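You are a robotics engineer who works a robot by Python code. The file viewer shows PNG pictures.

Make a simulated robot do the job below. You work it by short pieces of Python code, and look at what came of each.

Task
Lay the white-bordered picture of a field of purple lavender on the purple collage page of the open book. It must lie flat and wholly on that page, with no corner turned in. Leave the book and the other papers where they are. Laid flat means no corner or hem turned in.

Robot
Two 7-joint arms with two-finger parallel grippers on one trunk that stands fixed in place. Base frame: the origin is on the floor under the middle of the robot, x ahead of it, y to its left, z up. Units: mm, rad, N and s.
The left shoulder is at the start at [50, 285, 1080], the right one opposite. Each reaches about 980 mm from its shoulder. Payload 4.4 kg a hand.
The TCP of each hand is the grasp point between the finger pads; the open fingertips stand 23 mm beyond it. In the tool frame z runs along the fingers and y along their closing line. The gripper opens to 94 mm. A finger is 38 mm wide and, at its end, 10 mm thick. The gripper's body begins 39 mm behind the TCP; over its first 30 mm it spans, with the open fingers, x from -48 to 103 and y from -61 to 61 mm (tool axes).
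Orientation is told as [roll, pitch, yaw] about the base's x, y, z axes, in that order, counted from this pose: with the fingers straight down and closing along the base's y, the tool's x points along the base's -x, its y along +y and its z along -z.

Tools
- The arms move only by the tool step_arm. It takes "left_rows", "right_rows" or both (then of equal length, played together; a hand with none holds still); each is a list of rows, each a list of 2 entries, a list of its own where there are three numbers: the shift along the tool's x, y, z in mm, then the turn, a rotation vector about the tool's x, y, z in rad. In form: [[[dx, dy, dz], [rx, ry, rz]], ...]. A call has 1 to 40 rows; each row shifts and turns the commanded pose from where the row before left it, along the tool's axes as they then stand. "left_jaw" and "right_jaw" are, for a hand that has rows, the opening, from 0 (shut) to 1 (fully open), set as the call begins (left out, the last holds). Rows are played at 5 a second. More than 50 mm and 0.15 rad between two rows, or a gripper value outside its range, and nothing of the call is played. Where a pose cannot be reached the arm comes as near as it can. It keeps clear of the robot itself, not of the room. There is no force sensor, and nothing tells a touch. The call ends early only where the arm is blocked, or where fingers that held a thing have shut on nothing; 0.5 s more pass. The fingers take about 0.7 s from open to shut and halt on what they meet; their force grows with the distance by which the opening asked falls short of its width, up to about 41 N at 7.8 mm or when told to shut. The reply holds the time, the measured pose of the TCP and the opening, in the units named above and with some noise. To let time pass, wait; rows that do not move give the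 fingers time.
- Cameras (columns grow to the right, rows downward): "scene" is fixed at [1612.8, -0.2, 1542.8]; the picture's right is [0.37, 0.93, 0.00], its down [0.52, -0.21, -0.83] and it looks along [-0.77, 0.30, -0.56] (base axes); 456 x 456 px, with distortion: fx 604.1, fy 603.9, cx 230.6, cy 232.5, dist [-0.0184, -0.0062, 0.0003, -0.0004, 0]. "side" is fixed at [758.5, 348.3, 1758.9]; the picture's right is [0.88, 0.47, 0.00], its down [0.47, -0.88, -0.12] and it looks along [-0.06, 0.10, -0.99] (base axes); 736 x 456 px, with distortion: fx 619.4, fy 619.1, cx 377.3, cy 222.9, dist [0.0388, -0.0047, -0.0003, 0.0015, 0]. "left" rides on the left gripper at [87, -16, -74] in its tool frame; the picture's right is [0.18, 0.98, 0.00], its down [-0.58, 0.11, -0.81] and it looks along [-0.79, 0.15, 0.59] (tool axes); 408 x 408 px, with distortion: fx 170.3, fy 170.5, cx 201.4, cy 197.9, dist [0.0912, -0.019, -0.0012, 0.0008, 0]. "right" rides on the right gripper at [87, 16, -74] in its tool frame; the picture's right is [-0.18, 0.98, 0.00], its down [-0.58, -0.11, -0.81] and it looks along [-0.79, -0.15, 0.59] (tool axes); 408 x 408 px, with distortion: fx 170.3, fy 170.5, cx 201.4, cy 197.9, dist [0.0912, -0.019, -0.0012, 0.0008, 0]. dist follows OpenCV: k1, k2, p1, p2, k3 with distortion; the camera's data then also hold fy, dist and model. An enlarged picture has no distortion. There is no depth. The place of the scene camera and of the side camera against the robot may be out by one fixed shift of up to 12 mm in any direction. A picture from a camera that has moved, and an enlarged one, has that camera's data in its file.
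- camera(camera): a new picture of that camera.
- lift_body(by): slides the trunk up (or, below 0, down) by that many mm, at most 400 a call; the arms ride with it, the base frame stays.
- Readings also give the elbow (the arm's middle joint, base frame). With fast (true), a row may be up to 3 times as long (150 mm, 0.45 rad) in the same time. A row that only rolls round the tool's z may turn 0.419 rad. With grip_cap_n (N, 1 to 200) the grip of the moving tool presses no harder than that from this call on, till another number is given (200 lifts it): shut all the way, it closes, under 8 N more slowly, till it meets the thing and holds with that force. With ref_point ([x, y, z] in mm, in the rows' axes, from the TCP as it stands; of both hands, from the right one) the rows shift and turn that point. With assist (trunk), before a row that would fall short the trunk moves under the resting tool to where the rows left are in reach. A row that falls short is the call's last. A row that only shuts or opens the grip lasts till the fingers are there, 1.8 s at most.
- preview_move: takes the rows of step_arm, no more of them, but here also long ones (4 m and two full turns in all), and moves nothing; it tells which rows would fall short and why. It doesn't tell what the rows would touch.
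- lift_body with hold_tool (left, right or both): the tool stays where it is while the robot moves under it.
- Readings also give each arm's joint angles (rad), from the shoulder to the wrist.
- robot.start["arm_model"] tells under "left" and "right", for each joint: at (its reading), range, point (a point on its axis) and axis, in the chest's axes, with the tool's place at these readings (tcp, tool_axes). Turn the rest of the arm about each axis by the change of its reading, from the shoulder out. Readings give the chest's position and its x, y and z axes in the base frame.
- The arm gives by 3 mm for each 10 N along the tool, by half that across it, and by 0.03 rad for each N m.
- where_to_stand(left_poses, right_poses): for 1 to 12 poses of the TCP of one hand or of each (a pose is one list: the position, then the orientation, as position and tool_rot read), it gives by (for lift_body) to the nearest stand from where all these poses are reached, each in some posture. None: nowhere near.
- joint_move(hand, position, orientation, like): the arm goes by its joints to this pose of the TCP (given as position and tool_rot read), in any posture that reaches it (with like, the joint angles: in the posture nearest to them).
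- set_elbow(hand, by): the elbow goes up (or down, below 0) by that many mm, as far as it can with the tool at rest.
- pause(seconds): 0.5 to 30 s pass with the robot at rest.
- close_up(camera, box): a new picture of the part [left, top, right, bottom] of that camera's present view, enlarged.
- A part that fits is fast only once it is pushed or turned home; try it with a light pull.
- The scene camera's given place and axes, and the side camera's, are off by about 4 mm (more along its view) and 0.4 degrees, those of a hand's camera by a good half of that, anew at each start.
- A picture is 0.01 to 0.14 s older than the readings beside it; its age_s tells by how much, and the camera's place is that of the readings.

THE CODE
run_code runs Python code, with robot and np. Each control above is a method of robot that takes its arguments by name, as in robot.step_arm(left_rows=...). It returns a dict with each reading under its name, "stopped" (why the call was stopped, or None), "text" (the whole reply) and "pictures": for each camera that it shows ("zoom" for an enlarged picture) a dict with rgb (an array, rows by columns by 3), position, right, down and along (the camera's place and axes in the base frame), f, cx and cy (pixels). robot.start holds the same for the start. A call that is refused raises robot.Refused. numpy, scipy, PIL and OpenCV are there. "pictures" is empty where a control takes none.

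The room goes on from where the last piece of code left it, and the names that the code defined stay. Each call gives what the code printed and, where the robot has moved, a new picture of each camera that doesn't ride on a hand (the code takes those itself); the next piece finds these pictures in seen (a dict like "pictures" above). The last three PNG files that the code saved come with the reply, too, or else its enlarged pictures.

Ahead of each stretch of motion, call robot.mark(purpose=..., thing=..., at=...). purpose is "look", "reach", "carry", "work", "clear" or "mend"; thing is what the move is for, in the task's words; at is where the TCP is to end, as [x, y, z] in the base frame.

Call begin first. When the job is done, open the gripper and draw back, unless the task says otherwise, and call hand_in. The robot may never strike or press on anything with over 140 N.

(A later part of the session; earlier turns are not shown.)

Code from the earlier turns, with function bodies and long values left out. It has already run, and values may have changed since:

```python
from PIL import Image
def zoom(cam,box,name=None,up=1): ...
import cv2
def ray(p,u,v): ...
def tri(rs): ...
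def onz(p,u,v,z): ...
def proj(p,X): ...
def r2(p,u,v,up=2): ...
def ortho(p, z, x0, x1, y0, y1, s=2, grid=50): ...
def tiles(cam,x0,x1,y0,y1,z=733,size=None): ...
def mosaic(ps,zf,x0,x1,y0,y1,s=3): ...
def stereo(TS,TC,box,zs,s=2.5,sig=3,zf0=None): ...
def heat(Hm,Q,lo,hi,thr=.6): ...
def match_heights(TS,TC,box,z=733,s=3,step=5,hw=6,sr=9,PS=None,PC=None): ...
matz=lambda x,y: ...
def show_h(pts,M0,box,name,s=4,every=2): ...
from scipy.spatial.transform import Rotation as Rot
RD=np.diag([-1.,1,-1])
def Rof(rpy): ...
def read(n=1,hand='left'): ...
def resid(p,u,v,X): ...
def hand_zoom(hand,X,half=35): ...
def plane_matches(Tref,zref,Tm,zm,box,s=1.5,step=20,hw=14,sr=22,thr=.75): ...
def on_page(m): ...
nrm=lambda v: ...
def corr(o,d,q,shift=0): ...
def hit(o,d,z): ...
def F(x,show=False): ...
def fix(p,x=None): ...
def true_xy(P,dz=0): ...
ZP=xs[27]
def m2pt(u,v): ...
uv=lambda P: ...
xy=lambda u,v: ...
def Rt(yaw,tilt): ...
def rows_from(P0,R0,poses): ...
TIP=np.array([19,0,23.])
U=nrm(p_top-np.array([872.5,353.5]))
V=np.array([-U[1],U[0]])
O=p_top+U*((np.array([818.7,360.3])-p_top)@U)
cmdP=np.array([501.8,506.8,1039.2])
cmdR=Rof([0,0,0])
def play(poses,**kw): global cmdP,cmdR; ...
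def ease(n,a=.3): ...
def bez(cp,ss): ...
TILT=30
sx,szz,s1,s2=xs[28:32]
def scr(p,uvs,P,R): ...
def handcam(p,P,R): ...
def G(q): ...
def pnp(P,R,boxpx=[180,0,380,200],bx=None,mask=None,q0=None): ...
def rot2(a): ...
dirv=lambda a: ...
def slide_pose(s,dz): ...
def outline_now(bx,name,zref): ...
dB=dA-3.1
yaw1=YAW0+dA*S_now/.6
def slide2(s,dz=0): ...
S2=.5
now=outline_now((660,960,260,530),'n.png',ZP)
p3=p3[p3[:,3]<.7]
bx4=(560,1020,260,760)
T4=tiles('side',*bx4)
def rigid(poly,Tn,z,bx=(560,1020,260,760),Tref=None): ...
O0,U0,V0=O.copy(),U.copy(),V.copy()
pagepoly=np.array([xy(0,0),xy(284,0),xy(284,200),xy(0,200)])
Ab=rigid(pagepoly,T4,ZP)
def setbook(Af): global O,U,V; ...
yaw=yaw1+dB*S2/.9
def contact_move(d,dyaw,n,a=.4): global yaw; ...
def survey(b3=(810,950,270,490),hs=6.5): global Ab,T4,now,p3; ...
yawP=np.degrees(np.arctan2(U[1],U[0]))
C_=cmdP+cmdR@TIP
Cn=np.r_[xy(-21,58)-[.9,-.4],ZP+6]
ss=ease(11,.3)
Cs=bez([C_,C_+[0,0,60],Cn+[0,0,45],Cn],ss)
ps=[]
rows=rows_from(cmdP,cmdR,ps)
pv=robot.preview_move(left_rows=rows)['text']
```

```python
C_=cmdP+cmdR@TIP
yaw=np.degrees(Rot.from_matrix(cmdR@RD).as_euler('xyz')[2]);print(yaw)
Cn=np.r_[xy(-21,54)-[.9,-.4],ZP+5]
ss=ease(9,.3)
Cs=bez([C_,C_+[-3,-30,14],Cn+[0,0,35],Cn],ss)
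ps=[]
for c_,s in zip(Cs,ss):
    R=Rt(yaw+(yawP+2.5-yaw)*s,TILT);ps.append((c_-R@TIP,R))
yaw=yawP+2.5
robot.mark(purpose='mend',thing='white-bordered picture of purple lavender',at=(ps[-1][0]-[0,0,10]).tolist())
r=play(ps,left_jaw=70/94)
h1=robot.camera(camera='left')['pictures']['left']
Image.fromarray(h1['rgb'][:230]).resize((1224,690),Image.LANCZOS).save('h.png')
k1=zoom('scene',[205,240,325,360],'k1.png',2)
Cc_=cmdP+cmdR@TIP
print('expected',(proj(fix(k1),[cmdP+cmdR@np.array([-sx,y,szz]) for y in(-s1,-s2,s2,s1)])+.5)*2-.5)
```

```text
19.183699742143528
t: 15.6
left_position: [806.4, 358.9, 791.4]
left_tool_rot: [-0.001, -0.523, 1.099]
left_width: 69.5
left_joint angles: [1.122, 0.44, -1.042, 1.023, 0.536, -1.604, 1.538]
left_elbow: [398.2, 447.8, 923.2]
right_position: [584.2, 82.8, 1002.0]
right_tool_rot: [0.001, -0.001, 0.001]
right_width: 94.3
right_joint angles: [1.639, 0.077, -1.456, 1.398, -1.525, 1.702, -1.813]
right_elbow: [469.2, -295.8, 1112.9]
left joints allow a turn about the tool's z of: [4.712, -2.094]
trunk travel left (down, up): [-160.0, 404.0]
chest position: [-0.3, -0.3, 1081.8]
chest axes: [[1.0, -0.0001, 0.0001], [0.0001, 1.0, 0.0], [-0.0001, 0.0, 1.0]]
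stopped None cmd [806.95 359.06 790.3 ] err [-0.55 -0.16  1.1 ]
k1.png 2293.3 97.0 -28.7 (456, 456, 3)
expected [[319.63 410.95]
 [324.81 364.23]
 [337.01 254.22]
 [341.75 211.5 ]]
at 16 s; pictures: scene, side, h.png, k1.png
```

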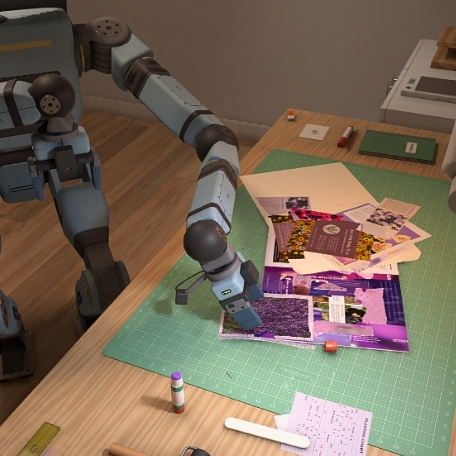

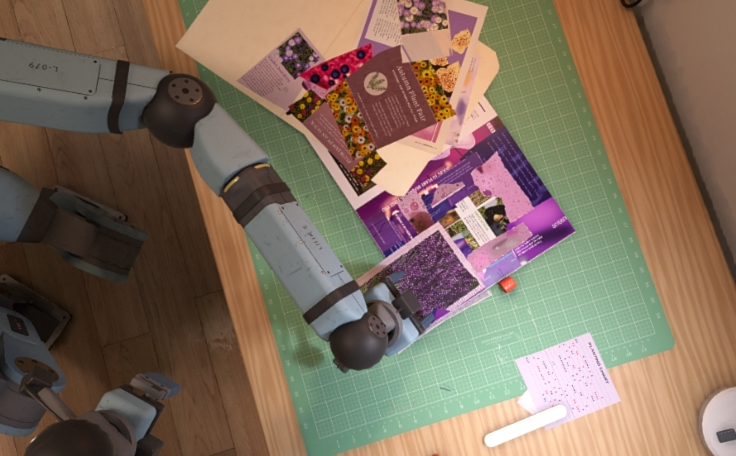

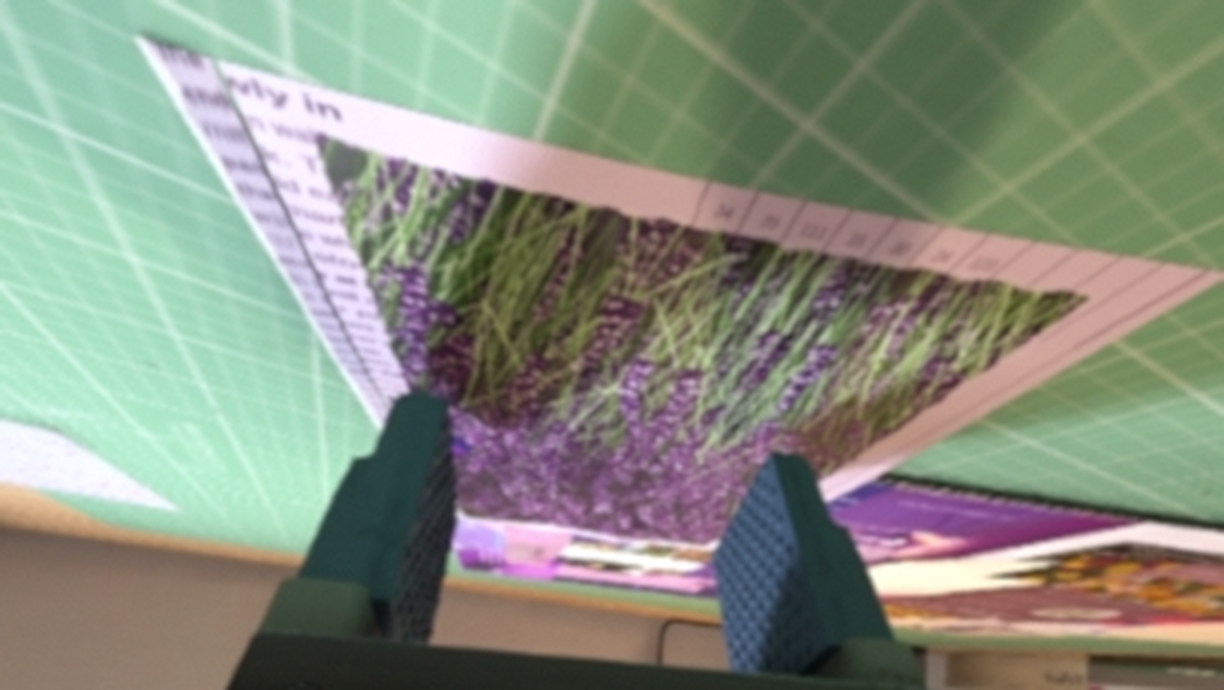

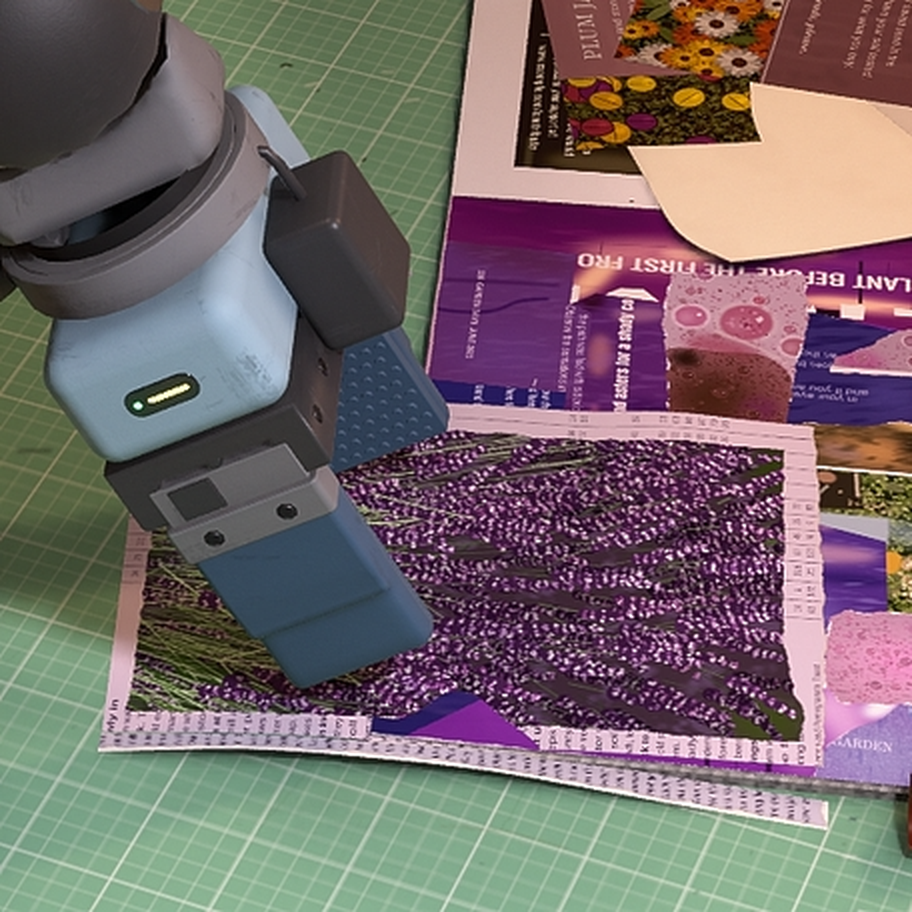

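```python
def path_moves(way):
    # way: list of (du,dv,dz,dyaw) offsets of the fingertips' edge from now, page axes
    global yaw
    C_=cmdP+cmdR@TIP;ps=[]
    for du,dv,dz,dy in way:
        R=Rt(yaw+dy,TILT);ps.append((C_+np.r_[du*U+dv*V,dz]-R@TIP,R))
    yaw+=way[-1][3]
    return ps
ps=path_moves([(0,0,-10.5*s,0) for s in(.3,.7,.93,1)]+[(0,-10*s,-10.5,-3*s) for s in ease(5,.4)])
robot.mark(purpose='mend',thing='white-bordered picture of purple lavender',at=ps[-1][0].tolist())
r=play(ps)
def survey(b3=(810,950,270,490),hs=6.5,z=740,sr=16):
    global Ab,now,p3,T4
    T4=tiles('side',*bx4);Ab=rigid(pagepoly,T4,ZP);setbook(Ab)
    now=outline_now((660,980,240,660),'n.png',ZP)
    e=(b3[0]-25,b3[1]+25,b3[2]-25,b3[3]+25)
    T3=tiles('side',*e);C3=tiles('scene',*e)
    p3=match_heights(T3,C3,e,z=z,hw=3.,step=4,sr=sr);p3=p3[p3[:,3]<.6]
    im=(mosaic(T3,734,*b3,s=hs)*.6).astype(np.uint8)
    for p in p3:
        cv2.putText(im,'%.1f'%(p[2]-matz(p[0],p[1])),(int((b3[3]-p[1])*hs)-10,int((b3[1]-p[0])*hs)+4),0,.33,(255,255,0),1,cv2.LINE_AA)
    Image.fromarray(im).save('hm.png')
survey()
h1=robot.camera(camera='left')['pictures']['left']
Image.fromarray(h1['rgb'][:230]).resize((1224,690),Image.LANCZOS).save('h.png')
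k1=zoom('scene',[210,265,340,395],'k1.png',2)
```

```text
t: 17.9
left_position: [814.4, 354.3, 782.8]
left_tool_rot: [-0.001, -0.528, 1.051]
left_width: 69.4
left_joint angles: [1.124, 0.419, -1.047, 0.979, 0.531, -1.557, 1.492]
left_elbow: [408.4, 437.9, 921.4]
right_position: [583.0, 82.3, 1003.7]
right_tool_rot: [0.001, -0.001, 0.001]
right_width: 94.3
right_joint angles: [1.639, 0.077, -1.456, 1.398, -1.525, 1.702, -1.813]
right_elbow: [469.2, -295.8, 1112.9]
left joints allow a turn about the tool's z of: [4.712, -2.094]
trunk travel left (down, up): [-160.0, 404.0]
chest position: [-0.8, -0.4, 1081.8]
chest axes: [[1.0, 0.0, 0.0008], [0.0, 1.0, 0.0001], [-0.0008, -0.0001, 1.0]]
stopped None cmd [815.87 354.   779.8 ] err [-1.47  0.3   3.  ]
n 708 turn 0.97 shift [[1.4, 10.8], [-2.6, 13.4], [-4.4, 10.5], [-0.4, 8.0]]
n 1657 turn 13.74858668843532 scale 1.0125969731140565
[[106.4, 120.4], [107.3, -10.8], [108.6, -18.5], [108.2, -27.6], [-72.2, -18.9], [-75.7, 117.9]]
k1.png 2112.7 72.2 -113.7 (456, 456, 3)
at 18 s; pictures: scene, side, hm.png, h.png, k1.png
```

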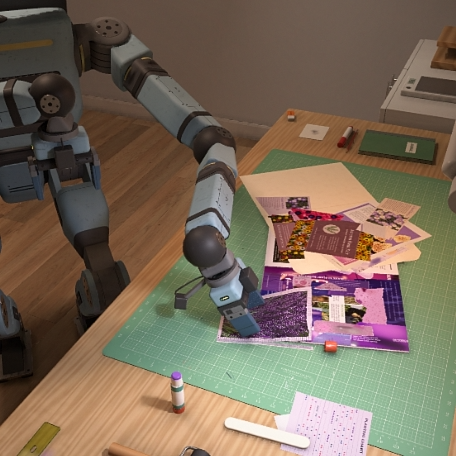

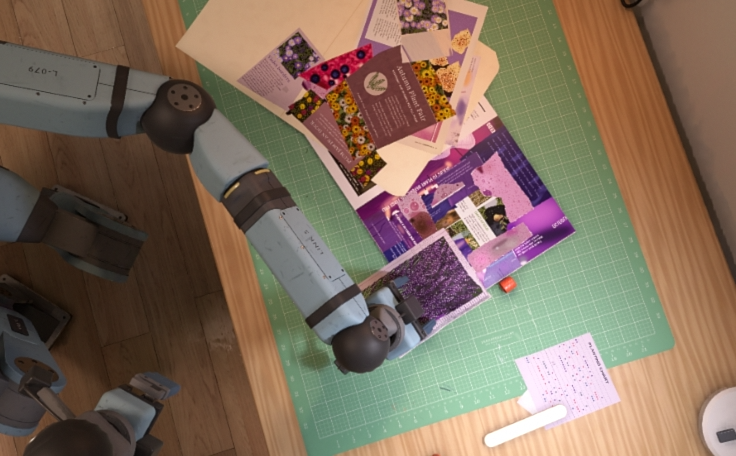

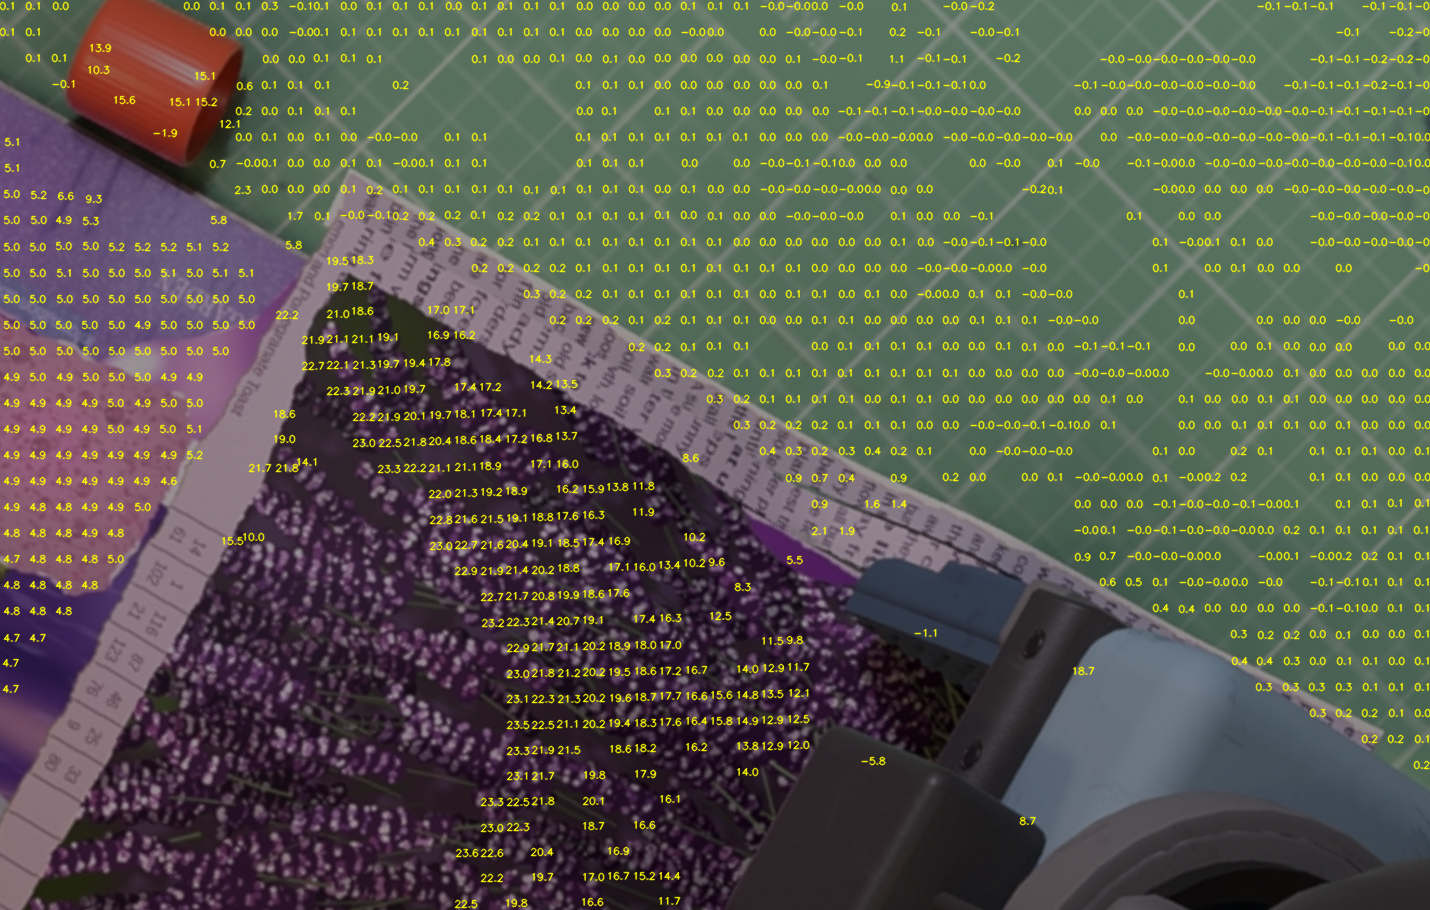

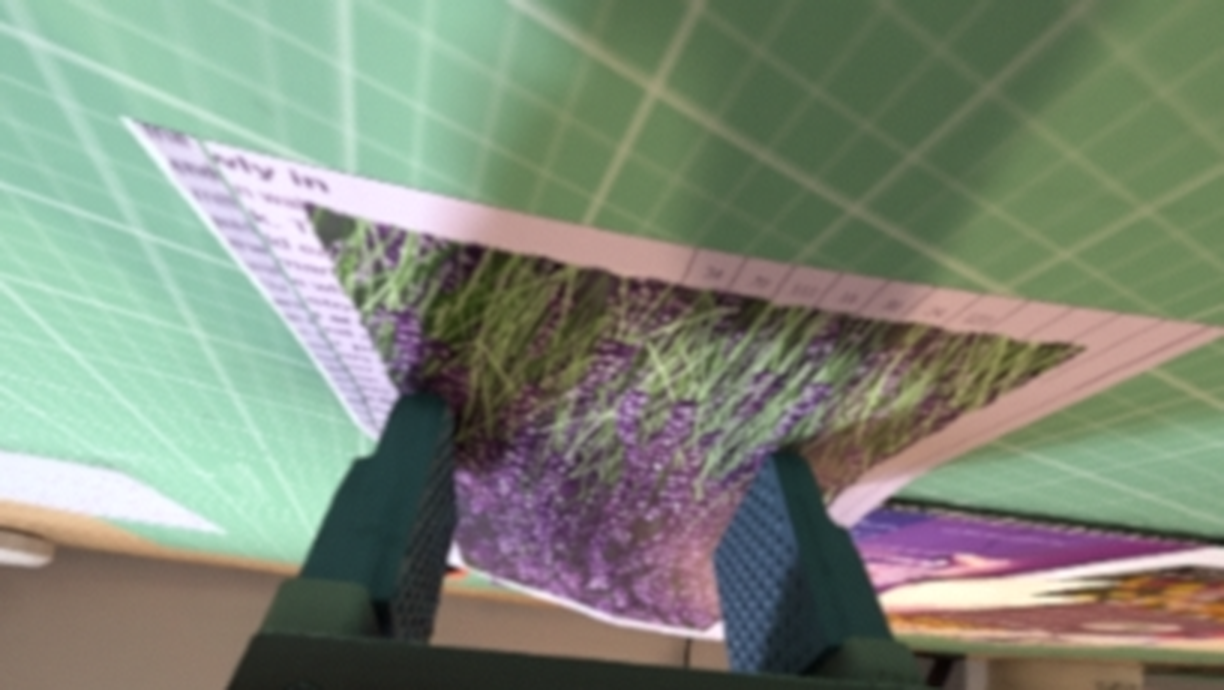

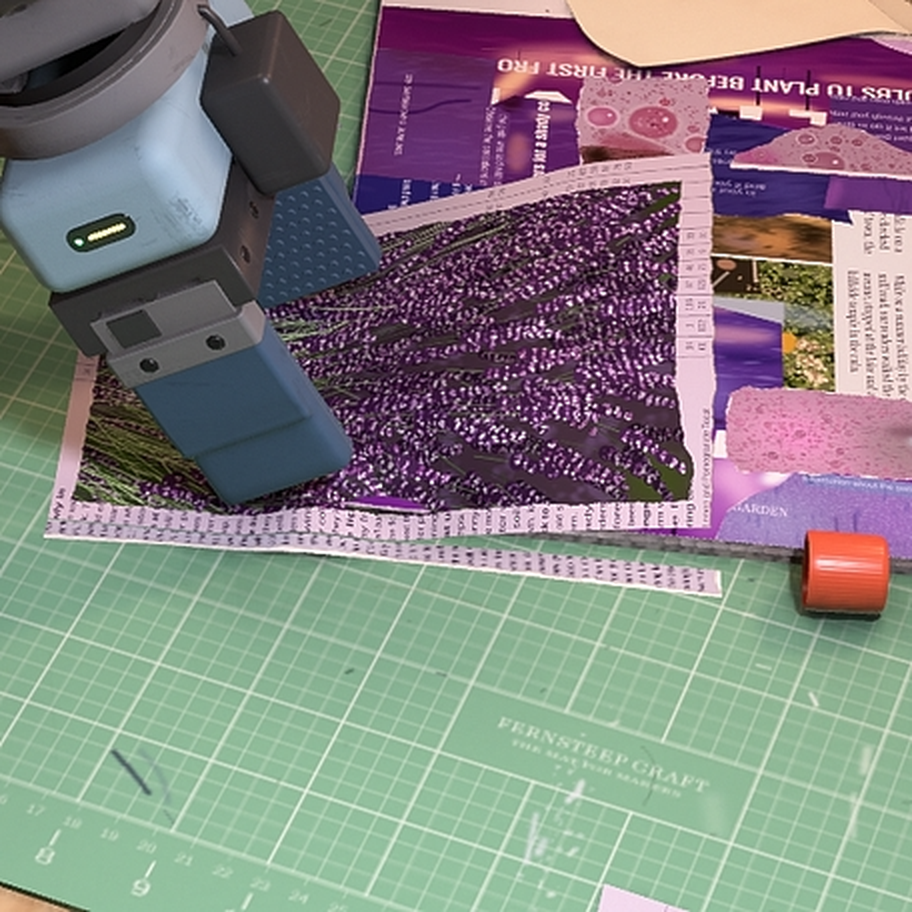

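```python
ps=path_moves([(0,-12*s,0,0) for s in ease(4,.4)])
robot.mark(purpose='mend',thing='white-bordered picture of purple lavender',at=ps[-1][0].tolist())
r=play(ps)
survey()
h1=robot.camera(camera='left')['pictures']['left']
Image.fromarray(h1['rgb'][:230]).resize((1224,690),Image.LANCZOS).save('h.png')
k1=zoom('scene',[210,265,340,395],'k1.png',2)
```

```text
t: 18.8
left_position: [826.1, 346.5, 783.3]
left_tool_rot: [0.0, -0.522, 1.05]
left_width: 69.4
left_joint angles: [1.138, 0.387, -1.049, 0.923, 0.525, -1.539, 1.478]
left_elbow: [414.3, 426.5, 924.8]
right_position: [583.0, 82.2, 1003.8]
right_tool_rot: [0.001, -0.001, 0.001]
right_width: 94.3
right_joint angles: [1.639, 0.077, -1.456, 1.396, -1.525, 1.702, -1.813]
right_elbow: [469.2, -295.8, 1112.9]
left joints allow a turn about the tool's z of: [4.712, -2.094]
trunk travel left (down, up): [-160.0, 404.0]
chest position: [-0.8, 0.0, 1080.3]
chest axes: [[1.0, 0.0, 0.0008], [0.0, 1.0, 0.0004], [-0.0008, -0.0004, 1.0]]
stopped None cmd [826.31 348.09 779.8 ] err [-0.21 -1.59  3.5 ]
n 760 turn 0.94 shift [[1.2, 10.9], [-2.8, 13.1], [-4.4, 10.3], [-0.3, 8.0]]
n 2725 turn 13.527207791339277 scale 1.0006020156126207
[[107.5, 108.5], [107.9, -21.2], [109.1, -28.7], [108.7, -37.7], [-69.5, -28.6], [-72.5, 106.6]]
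k1.png 2112.7 72.2 -113.7 (456, 456, 3)
at 19 s; pictures: scene, side, hm.png, h.png, k1.png
```

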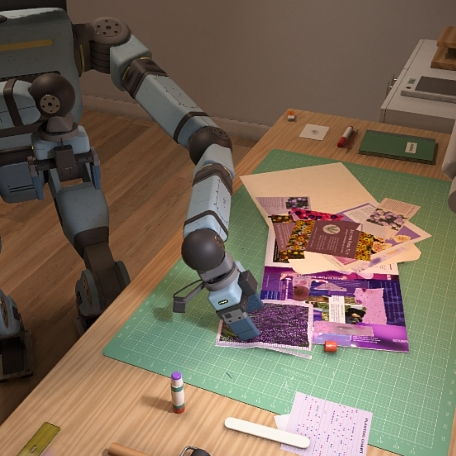

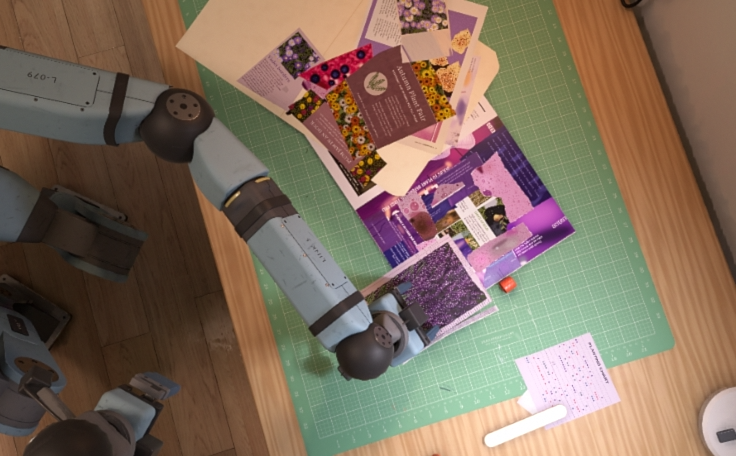

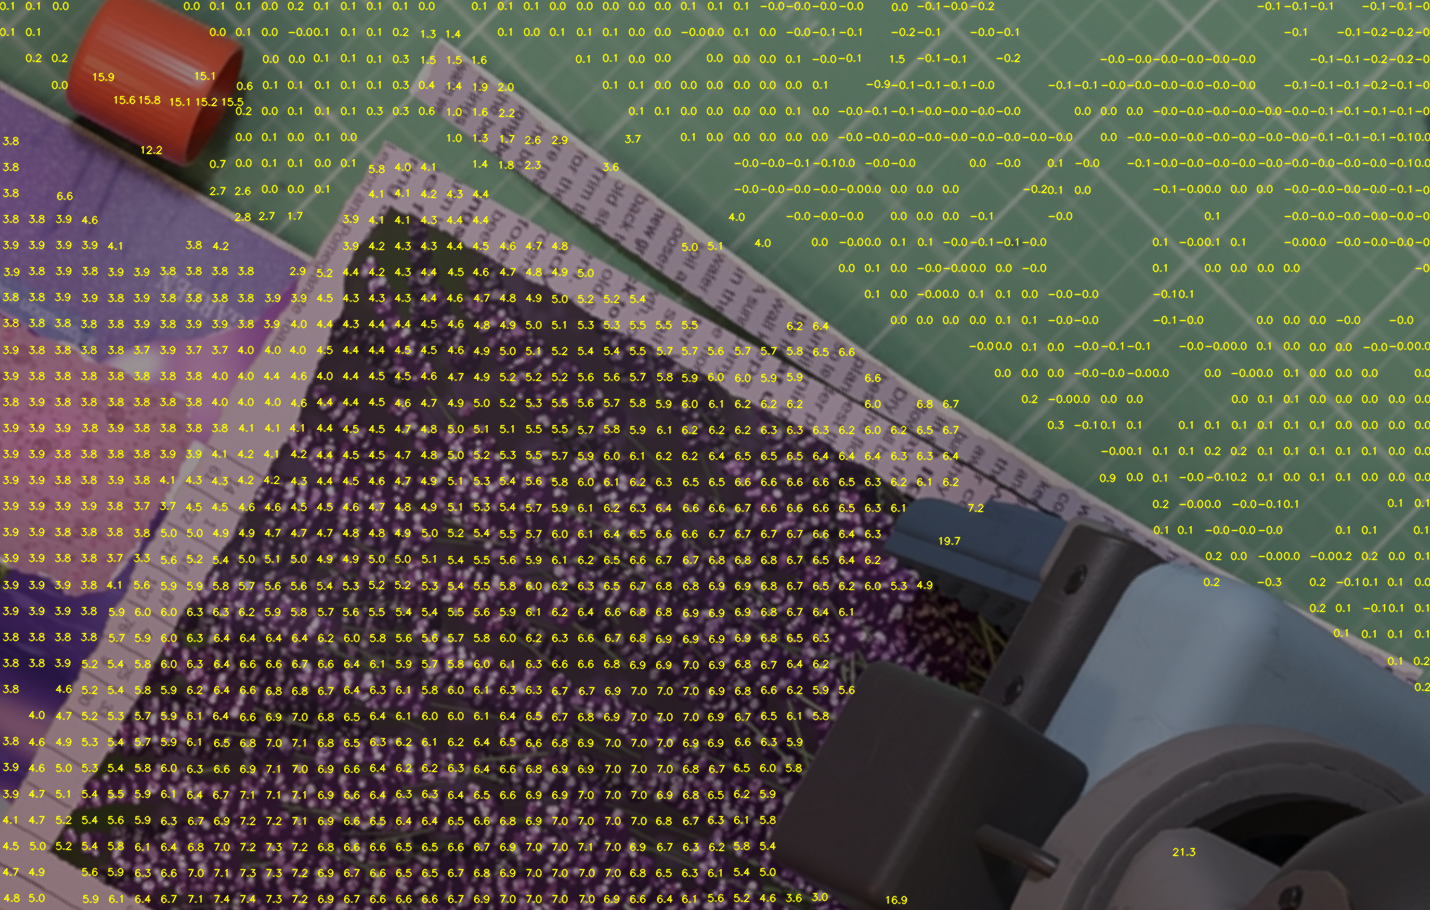

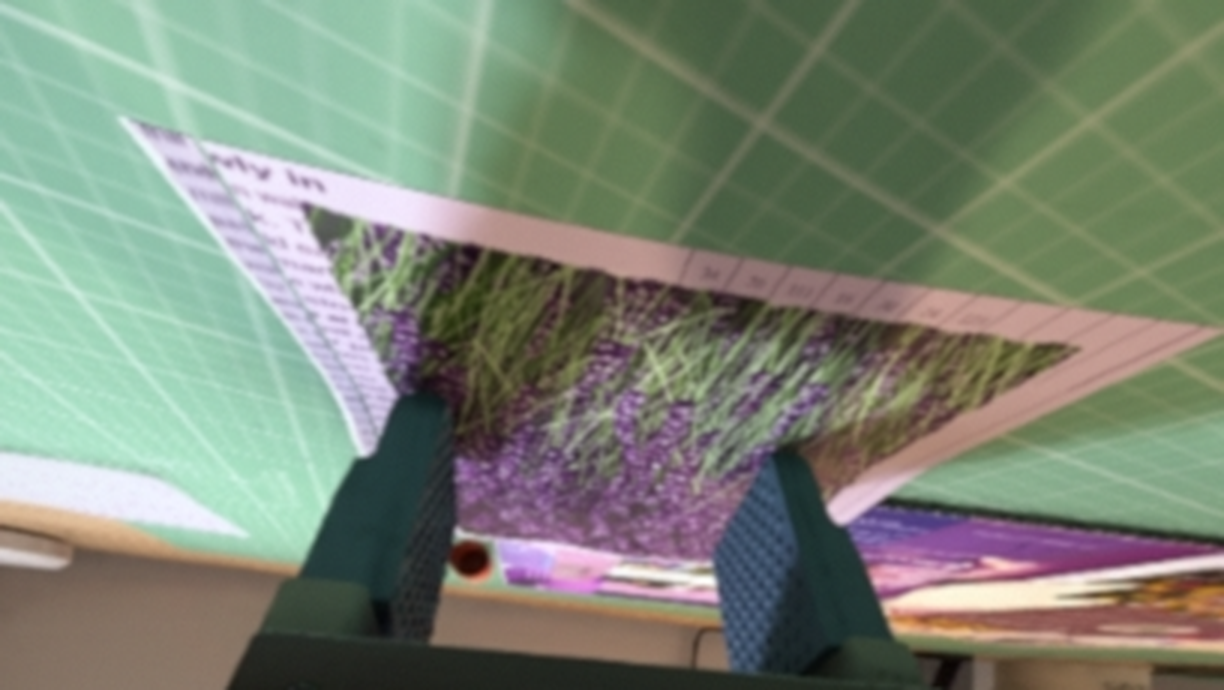

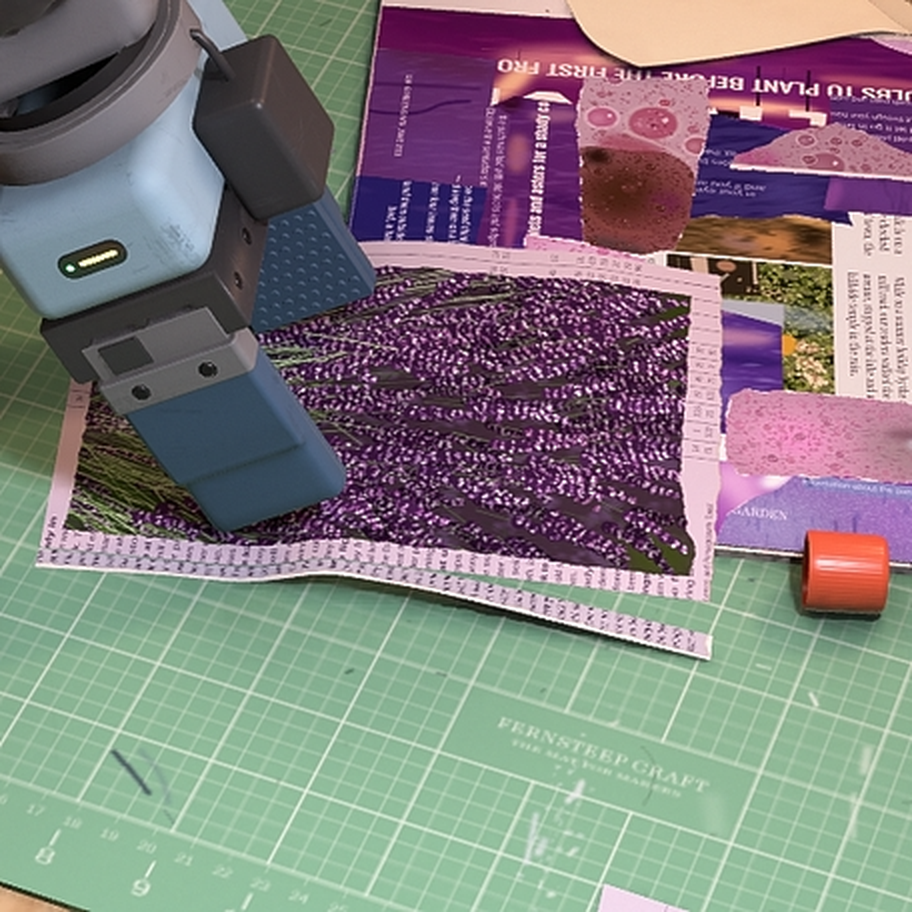

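```python
bx5=(720,960,250,520)
T5=tiles('side',*bx5);C5=tiles('scene',*bx5)
def heights_uv(T,C,bx,z=736,sr=8,step=2.5,hw=2.5):
    p=match_heights(T,C,bx,z=z,s=4,hw=hw,step=step,sr=sr);p=p[(p[:,3]<.6)&(p[:,4]>.8)]
    h=p[:,2]-matz(p[:,0],p[:,1])
    P=np.array([true_xy(q[:3],hh-3.8)[:2] for q,hh in zip(p,h)])
    return np.c_[uv(P),h]
H5=heights_uv(T5,C5,bx5)
def table(H,us,vs,du=2,dv=3):
    print('v\\u '+''.join('%5d'%u for u in us))
    for v in vs:
        s='%4d'%v
        for u in us:
            m=(abs(H[:,0]-u)<du)&(abs(H[:,1]-v)<dv)
            s+='%5.1f'%np.median(H[m,2]) if m.any() else '    .'
        print(s)
table(H5,list(range(-20,32,4))+list(range(36,112,8)),range(-34,112,6))
k2=zoom('scene',[235,320,285,370],'k2.png',2)
k3=zoom('left',[255,130,325,200],'k3.png',2)
k4=zoom('scene',[245,280,295,330],'k4.png',2)
```

```text
v\u   -20  -16  -12   -8   -4    0    4    8   12   16   20   24   28   36   44   52   60   68   76   84   92  100  108
 -34  0.0 -0.0  0.0  0.0  0.0  0.1  0.1  0.0 -0.0  0.1  0.1  0.1  0.1    .    .  1.4    .  4.2  3.7  2.9  2.1  1.5  0.9
 -28  0.1  0.4    .    .    .    .    .  6.7  6.7  6.7  6.6  6.6  6.6  6.4  5.9  5.5  4.7  3.8  3.3  2.5  1.7  1.1  0.2
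 -22    .    .    .    .    .    .    .  6.4  6.5  6.2  6.1  6.0  6.0  5.9  5.6  4.7    .  5.1  4.8  4.6  4.4  4.2  0.1
 -16    .    .    .    .    .    .  6.9  6.2  6.2  6.3  6.3  6.3  6.3  6.2  6.0  5.8  5.5  5.2  4.9  4.6  4.4  4.2  4.0
 -10    .    .    .    .    .    .    .    .  6.1  6.3  6.4  6.5  6.5  6.3  6.1  5.9  5.6  5.2  4.9  4.7  4.5  4.2  4.1
  -4    .    .    .    .    .    .  1.4    .  6.1  6.4  6.5  6.7  6.6  6.5  6.3  6.0  5.7  5.3  5.0  4.7  4.5  4.3  3.7
   2    .    .    .    .    .    .    .  5.7  6.1  6.4  6.6  6.7  6.7  6.7  6.4  6.1  5.7  5.4  5.1  4.7  4.6  4.2  4.1
   8    .    .    .    .    .    .    .    .  6.2  6.5  6.7  6.8  6.8  6.8  6.5  6.2  5.8  5.4  5.1  4.7  4.6  4.2  4.1
  14    .    .    .    .    .    .    .  5.9  6.2  6.5  6.8  6.8  6.9  6.8  6.6  6.2  5.8  5.4  5.1  4.7  4.5  4.2  4.2
  20    .    .    .    .    .    .  5.4  5.8  6.2  6.6  6.8  6.9  7.0  6.9  6.6  6.2  5.8  5.4  5.0  4.7  4.6  4.3  3.8
  26    .    .    .    .    .    .    .  5.8  6.2  6.6  6.9  7.0  7.0  6.9  6.6  6.3  5.8  5.4  5.0  4.7  4.4  4.3  3.9
  32    .    .    .    .    .    .    .  5.9  6.3  6.6  6.9  7.0  7.1  7.0  6.7  6.3  5.8  5.4  5.1  4.8  4.5  4.3  4.0
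  38    .    .    .    .    .    .    .  5.9  6.3  6.6  6.9  7.0  7.1  7.0  6.7  6.3  5.8  5.5  5.3  5.0  4.8  4.5  4.2
  44    .    .    .    .    .    .  5.3  5.9  6.3  6.6  6.9  7.1  7.1  7.0  6.7  6.2  5.9  5.8  5.7  5.6  5.3  5.0  4.0
  50    .    .    .  2.6  3.8  4.5  5.1  5.8  6.3  6.6  6.9  7.1  7.1  7.1  6.7  6.3  6.1  6.2  6.2  6.2  5.9  5.8  4.5
  56    .    .    .  2.2  3.6  4.4  5.4  5.8  6.2  6.6  6.9  7.1  7.1  7.1  6.7  6.4  6.2  6.4  6.7  6.6  6.4  6.1  4.9
  62    .    .    .    .    .  4.0  5.3  5.9  6.3  6.6  7.0  7.1  7.2  7.1  6.7  6.3  6.3  6.7  7.0  6.7  6.4  6.0  5.8
  68    .    .    .    .    .  4.5    .  5.7  6.3  6.6  6.9  7.1  7.1  7.0  6.7  6.4  6.5  6.8  7.1  6.6  6.1  5.7  5.3
  74    .    .    .    .    .    .    .    .  6.4  6.7  6.9  7.0  7.1  7.0  6.8  6.5  6.7  7.1  7.1  6.5  5.9  5.4  5.2
  80    .    .    .    .    .    .    .  5.8  6.2  6.6  6.8  6.9  7.0  7.0  6.8  6.6  6.9  7.3  7.1  6.5  5.8  5.4  4.6
  86    .    .    .    .    .    .    .  5.8  6.2  6.5  6.8  7.0  7.1  7.0  6.8  6.7  7.1  7.4  7.2  6.5  5.7  5.4  4.5
  92    .    .    .    .    .    .    .    .  6.2  6.5  6.8  7.0  7.1  7.1  6.9  6.9  7.2  7.5  7.2  6.4  5.6  5.2  4.2
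  98    .    .    .    .    .    .    .    .  6.1  6.6  6.8  7.1  7.1  7.1  7.0  7.0  7.3  7.6  7.2  6.4  5.6  5.0  4.0
 104    .    .    .    .    .    .    .    .    .  6.5  6.7  7.0  7.2  7.1  7.0  6.9  7.5  7.6  7.1  6.4  5.5  4.9  4.2
 110    .    .    .    .    .    .  5.2  5.6  6.0    .  6.7  7.0  7.1  7.1    .  7.1    .    .  7.1  3.9  5.4  5.0  4.1
k2.png 5496.4 -40.1 -796.8 (456, 456, 3)
k3.png 1015.5 -306.2 395.2 (408, 408, 3)
k4.png 5505.5 -131.4 -433.5 (456, 456, 3)
at 19 s; pictures: k2.png, k3.png, k4.png
```

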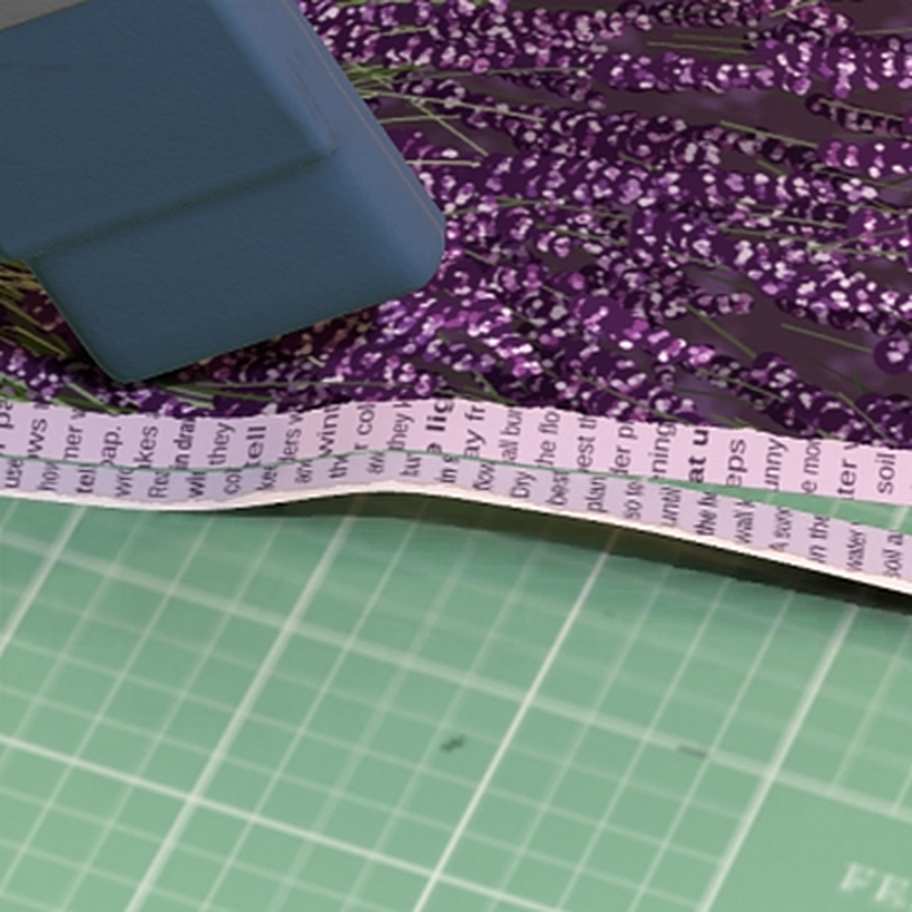

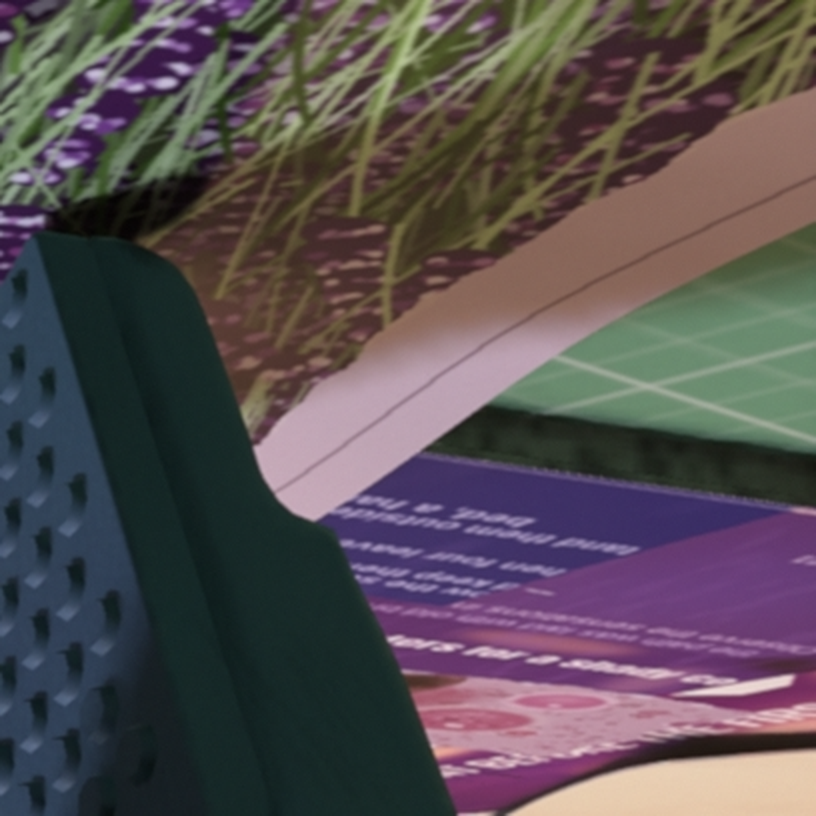

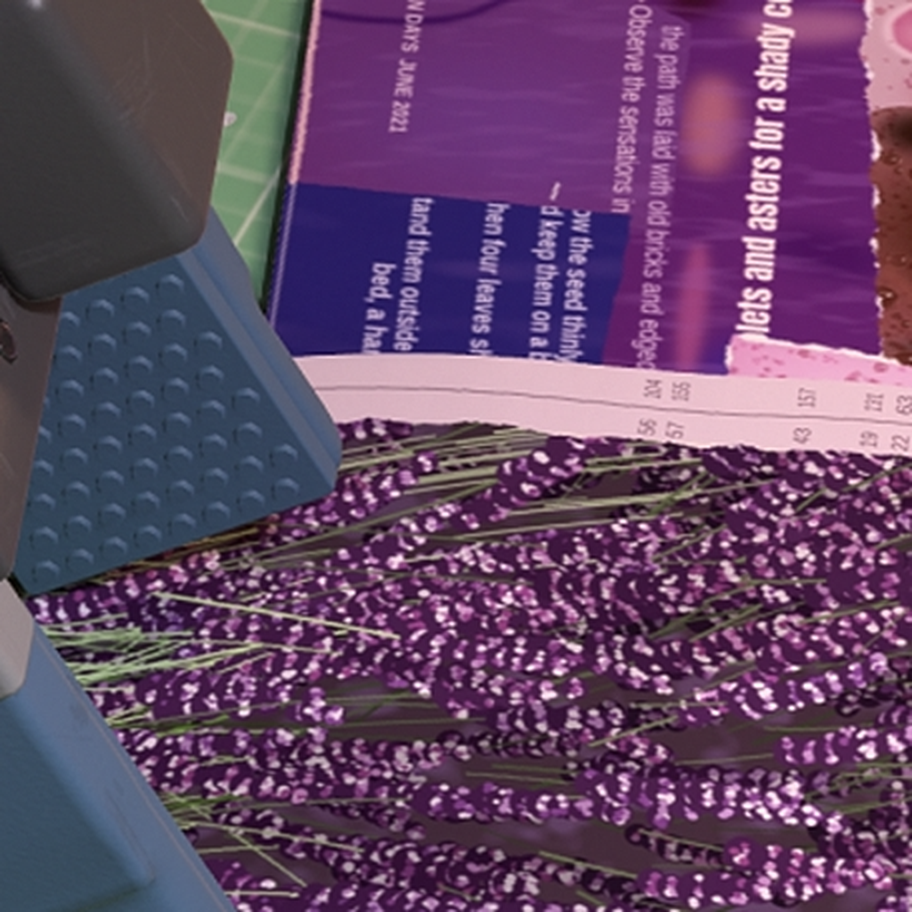

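```python
ps=path_moves([(0,29*s,0,-5*min(1,s/.7)) for s in ease(7,.35)])
robot.mark(purpose='carry',thing='white-bordered picture of purple lavender',at=(cmdP+np.r_[70*V,0]).tolist())
r=play(ps)
def check(bx=(760,960,260,520),us=None,vs=None):
    global Ab,now,H5
    T4=tiles('side',*bx4);Ab=rigid(pagepoly,T4,ZP);setbook(Ab)
    now=outline_now((660,980,240,660),'n.png',ZP)
    H5=heights_uv(tiles('side',*bx),tiles('scene',*bx),bx)
    table(H5,us or list(range(-8,136,8)),vs or range(-21,30,3),du=3,dv=1.6)
check()
k2=zoom('scene',[245,300,325,380],'k2.png',2)
k3=zoom('side',[405,268,510,333],'k3.png',2)
```

```text
t: 20.4
left_position: [802.2, 359.6, 782.2]
left_tool_rot: [-0.001, -0.528, 0.96]
left_width: 69.5
left_joint angles: [1.089, 0.482, -1.04, 1.089, 0.539, -1.541, 1.436]
left_elbow: [390.3, 466.2, 914.8]
right_position: [583.2, 82.2, 1003.6]
right_tool_rot: [0.001, -0.001, 0.001]
right_width: 94.3
right_joint angles: [1.639, 0.077, -1.456, 1.396, -1.525, 1.702, -1.813]
right_elbow: [469.2, -295.8, 1112.9]
left joints allow a turn about the tool's z of: [4.712, -2.269]
trunk travel left (down, up): [-160.0, 404.0]
chest position: [-0.5, 0.1, 1080.3]
chest axes: [[1.0, 0.0, 0.0005], [0.0, 1.0, 0.0003], [-0.0005, -0.0003, 1.0]]
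stopped None cmd [801.46 362.17 779.8 ] err [ 0.74 -2.57  2.4 ]
n 678 turn 0.94 shift [[1.3, 10.9], [-2.8, 13.1], [-4.4, 10.3], [-0.3, 8.0]]
n 2713 turn 8.517383607767348 scale 1.000364427372399
[[113.2, 123.9], [102.3, -5.2], [102.9, -12.9], [101.7, -21.8], [-75.0, 2.9], [-66.1, 137.7]]
v\u    -8    0    8   16   24   32   40   48   56   64   72   80   88   96  104  112  120  128
 -21  0.0  0.0  0.1 -0.0 -0.0  0.1  0.1  0.1  0.0  0.0  2.4  1.9  1.9  1.5  0.2  0.1  0.1  0.1
 -18  0.0  0.0 -0.0 -0.0  0.0 -0.1  0.1  0.1  1.6  3.2    .  2.5  2.0  1.3  0.2  0.1  0.2  0.1
 -15  0.0 -0.0  0.1  0.0 -0.0 -0.1  0.1  3.5  3.7  3.6  3.0  2.4  1.7  1.0  0.2  0.1  0.2  0.1
 -12  0.1  0.1  0.1  0.0 -0.0  4.8    .  4.6  4.1  3.7  2.8  2.1  1.3  0.7  0.2  0.1  0.2  0.2
  -9  0.0  0.0  1.9    .    .  5.5  5.1  4.6  4.1  3.2  2.4  1.9  1.3  0.8  0.1  0.1  0.1 -0.0
  -6    .    .  3.8  5.8  5.8  5.7  5.2  4.1  3.5  2.9  2.6    .    .  4.2  0.1  0.1  0.2  0.2
  -3    .    .  6.0  6.0  5.9  5.5    .  3.9  3.8  4.7  4.6  4.4  4.3  4.2  2.7  2.4  2.8  2.8
   0    .  5.8  6.0  5.3  5.3  5.3    .    .  4.0  4.7  4.6  4.5  4.3  4.2  3.1    .    .  2.8
   3    .  5.6  5.8  5.4  5.3  5.5  5.3  5.3  5.0  4.9  4.7  4.5  4.3  4.2  4.1  5.0  3.8    .
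   6    .    .  5.7  5.7  5.7  5.6  5.5  5.4  5.2  5.0  4.6  4.5  4.3  4.2  4.1  3.8  3.8  3.8
   9    .  7.1  5.7  5.9  5.8  5.7  5.6  5.4  5.2  5.0  4.8  4.6  4.5  4.2  4.2  3.8  3.8  3.8
  12    .    .  5.6  5.9  6.0  5.8  5.7  5.5  5.3  5.1  4.8  4.6  4.4  4.2  4.2  3.8  3.8  3.8
  15    .    .  5.7  6.1  6.1  6.0  5.9  5.7  5.4  5.1  4.8  4.6  4.4  4.3  4.2  3.8  3.8  3.8
  18    .    .  5.9  6.1  6.3  6.2  6.0  5.7  5.4  5.2  4.9  4.6  4.4  4.3  4.2  3.8  3.8  3.8
  21    .    .  5.8  6.1  6.3  6.2  6.1  5.8  5.5  5.2  5.0  4.6  4.4  4.3  4.0  3.7  3.8  3.8
  24    .  4.7  5.7  6.3  6.4  6.4  6.3  5.9  5.5  5.3  4.9  4.6  4.4  4.3  4.0  3.8  3.9  3.8
  27    .    .  5.8  6.3  6.5  6.4  6.3  5.9  5.8  5.4  4.9  4.6  4.4  4.3  4.1  3.8  3.8  3.8
k2.png 3431.7 -81.7 -383.6 (456, 456, 3)
k3.png 4326.5 -190.9 -314.3 (454, 736, 3)
at 20 s; pictures: scene, side, n.png, k2.png, k3.png
```

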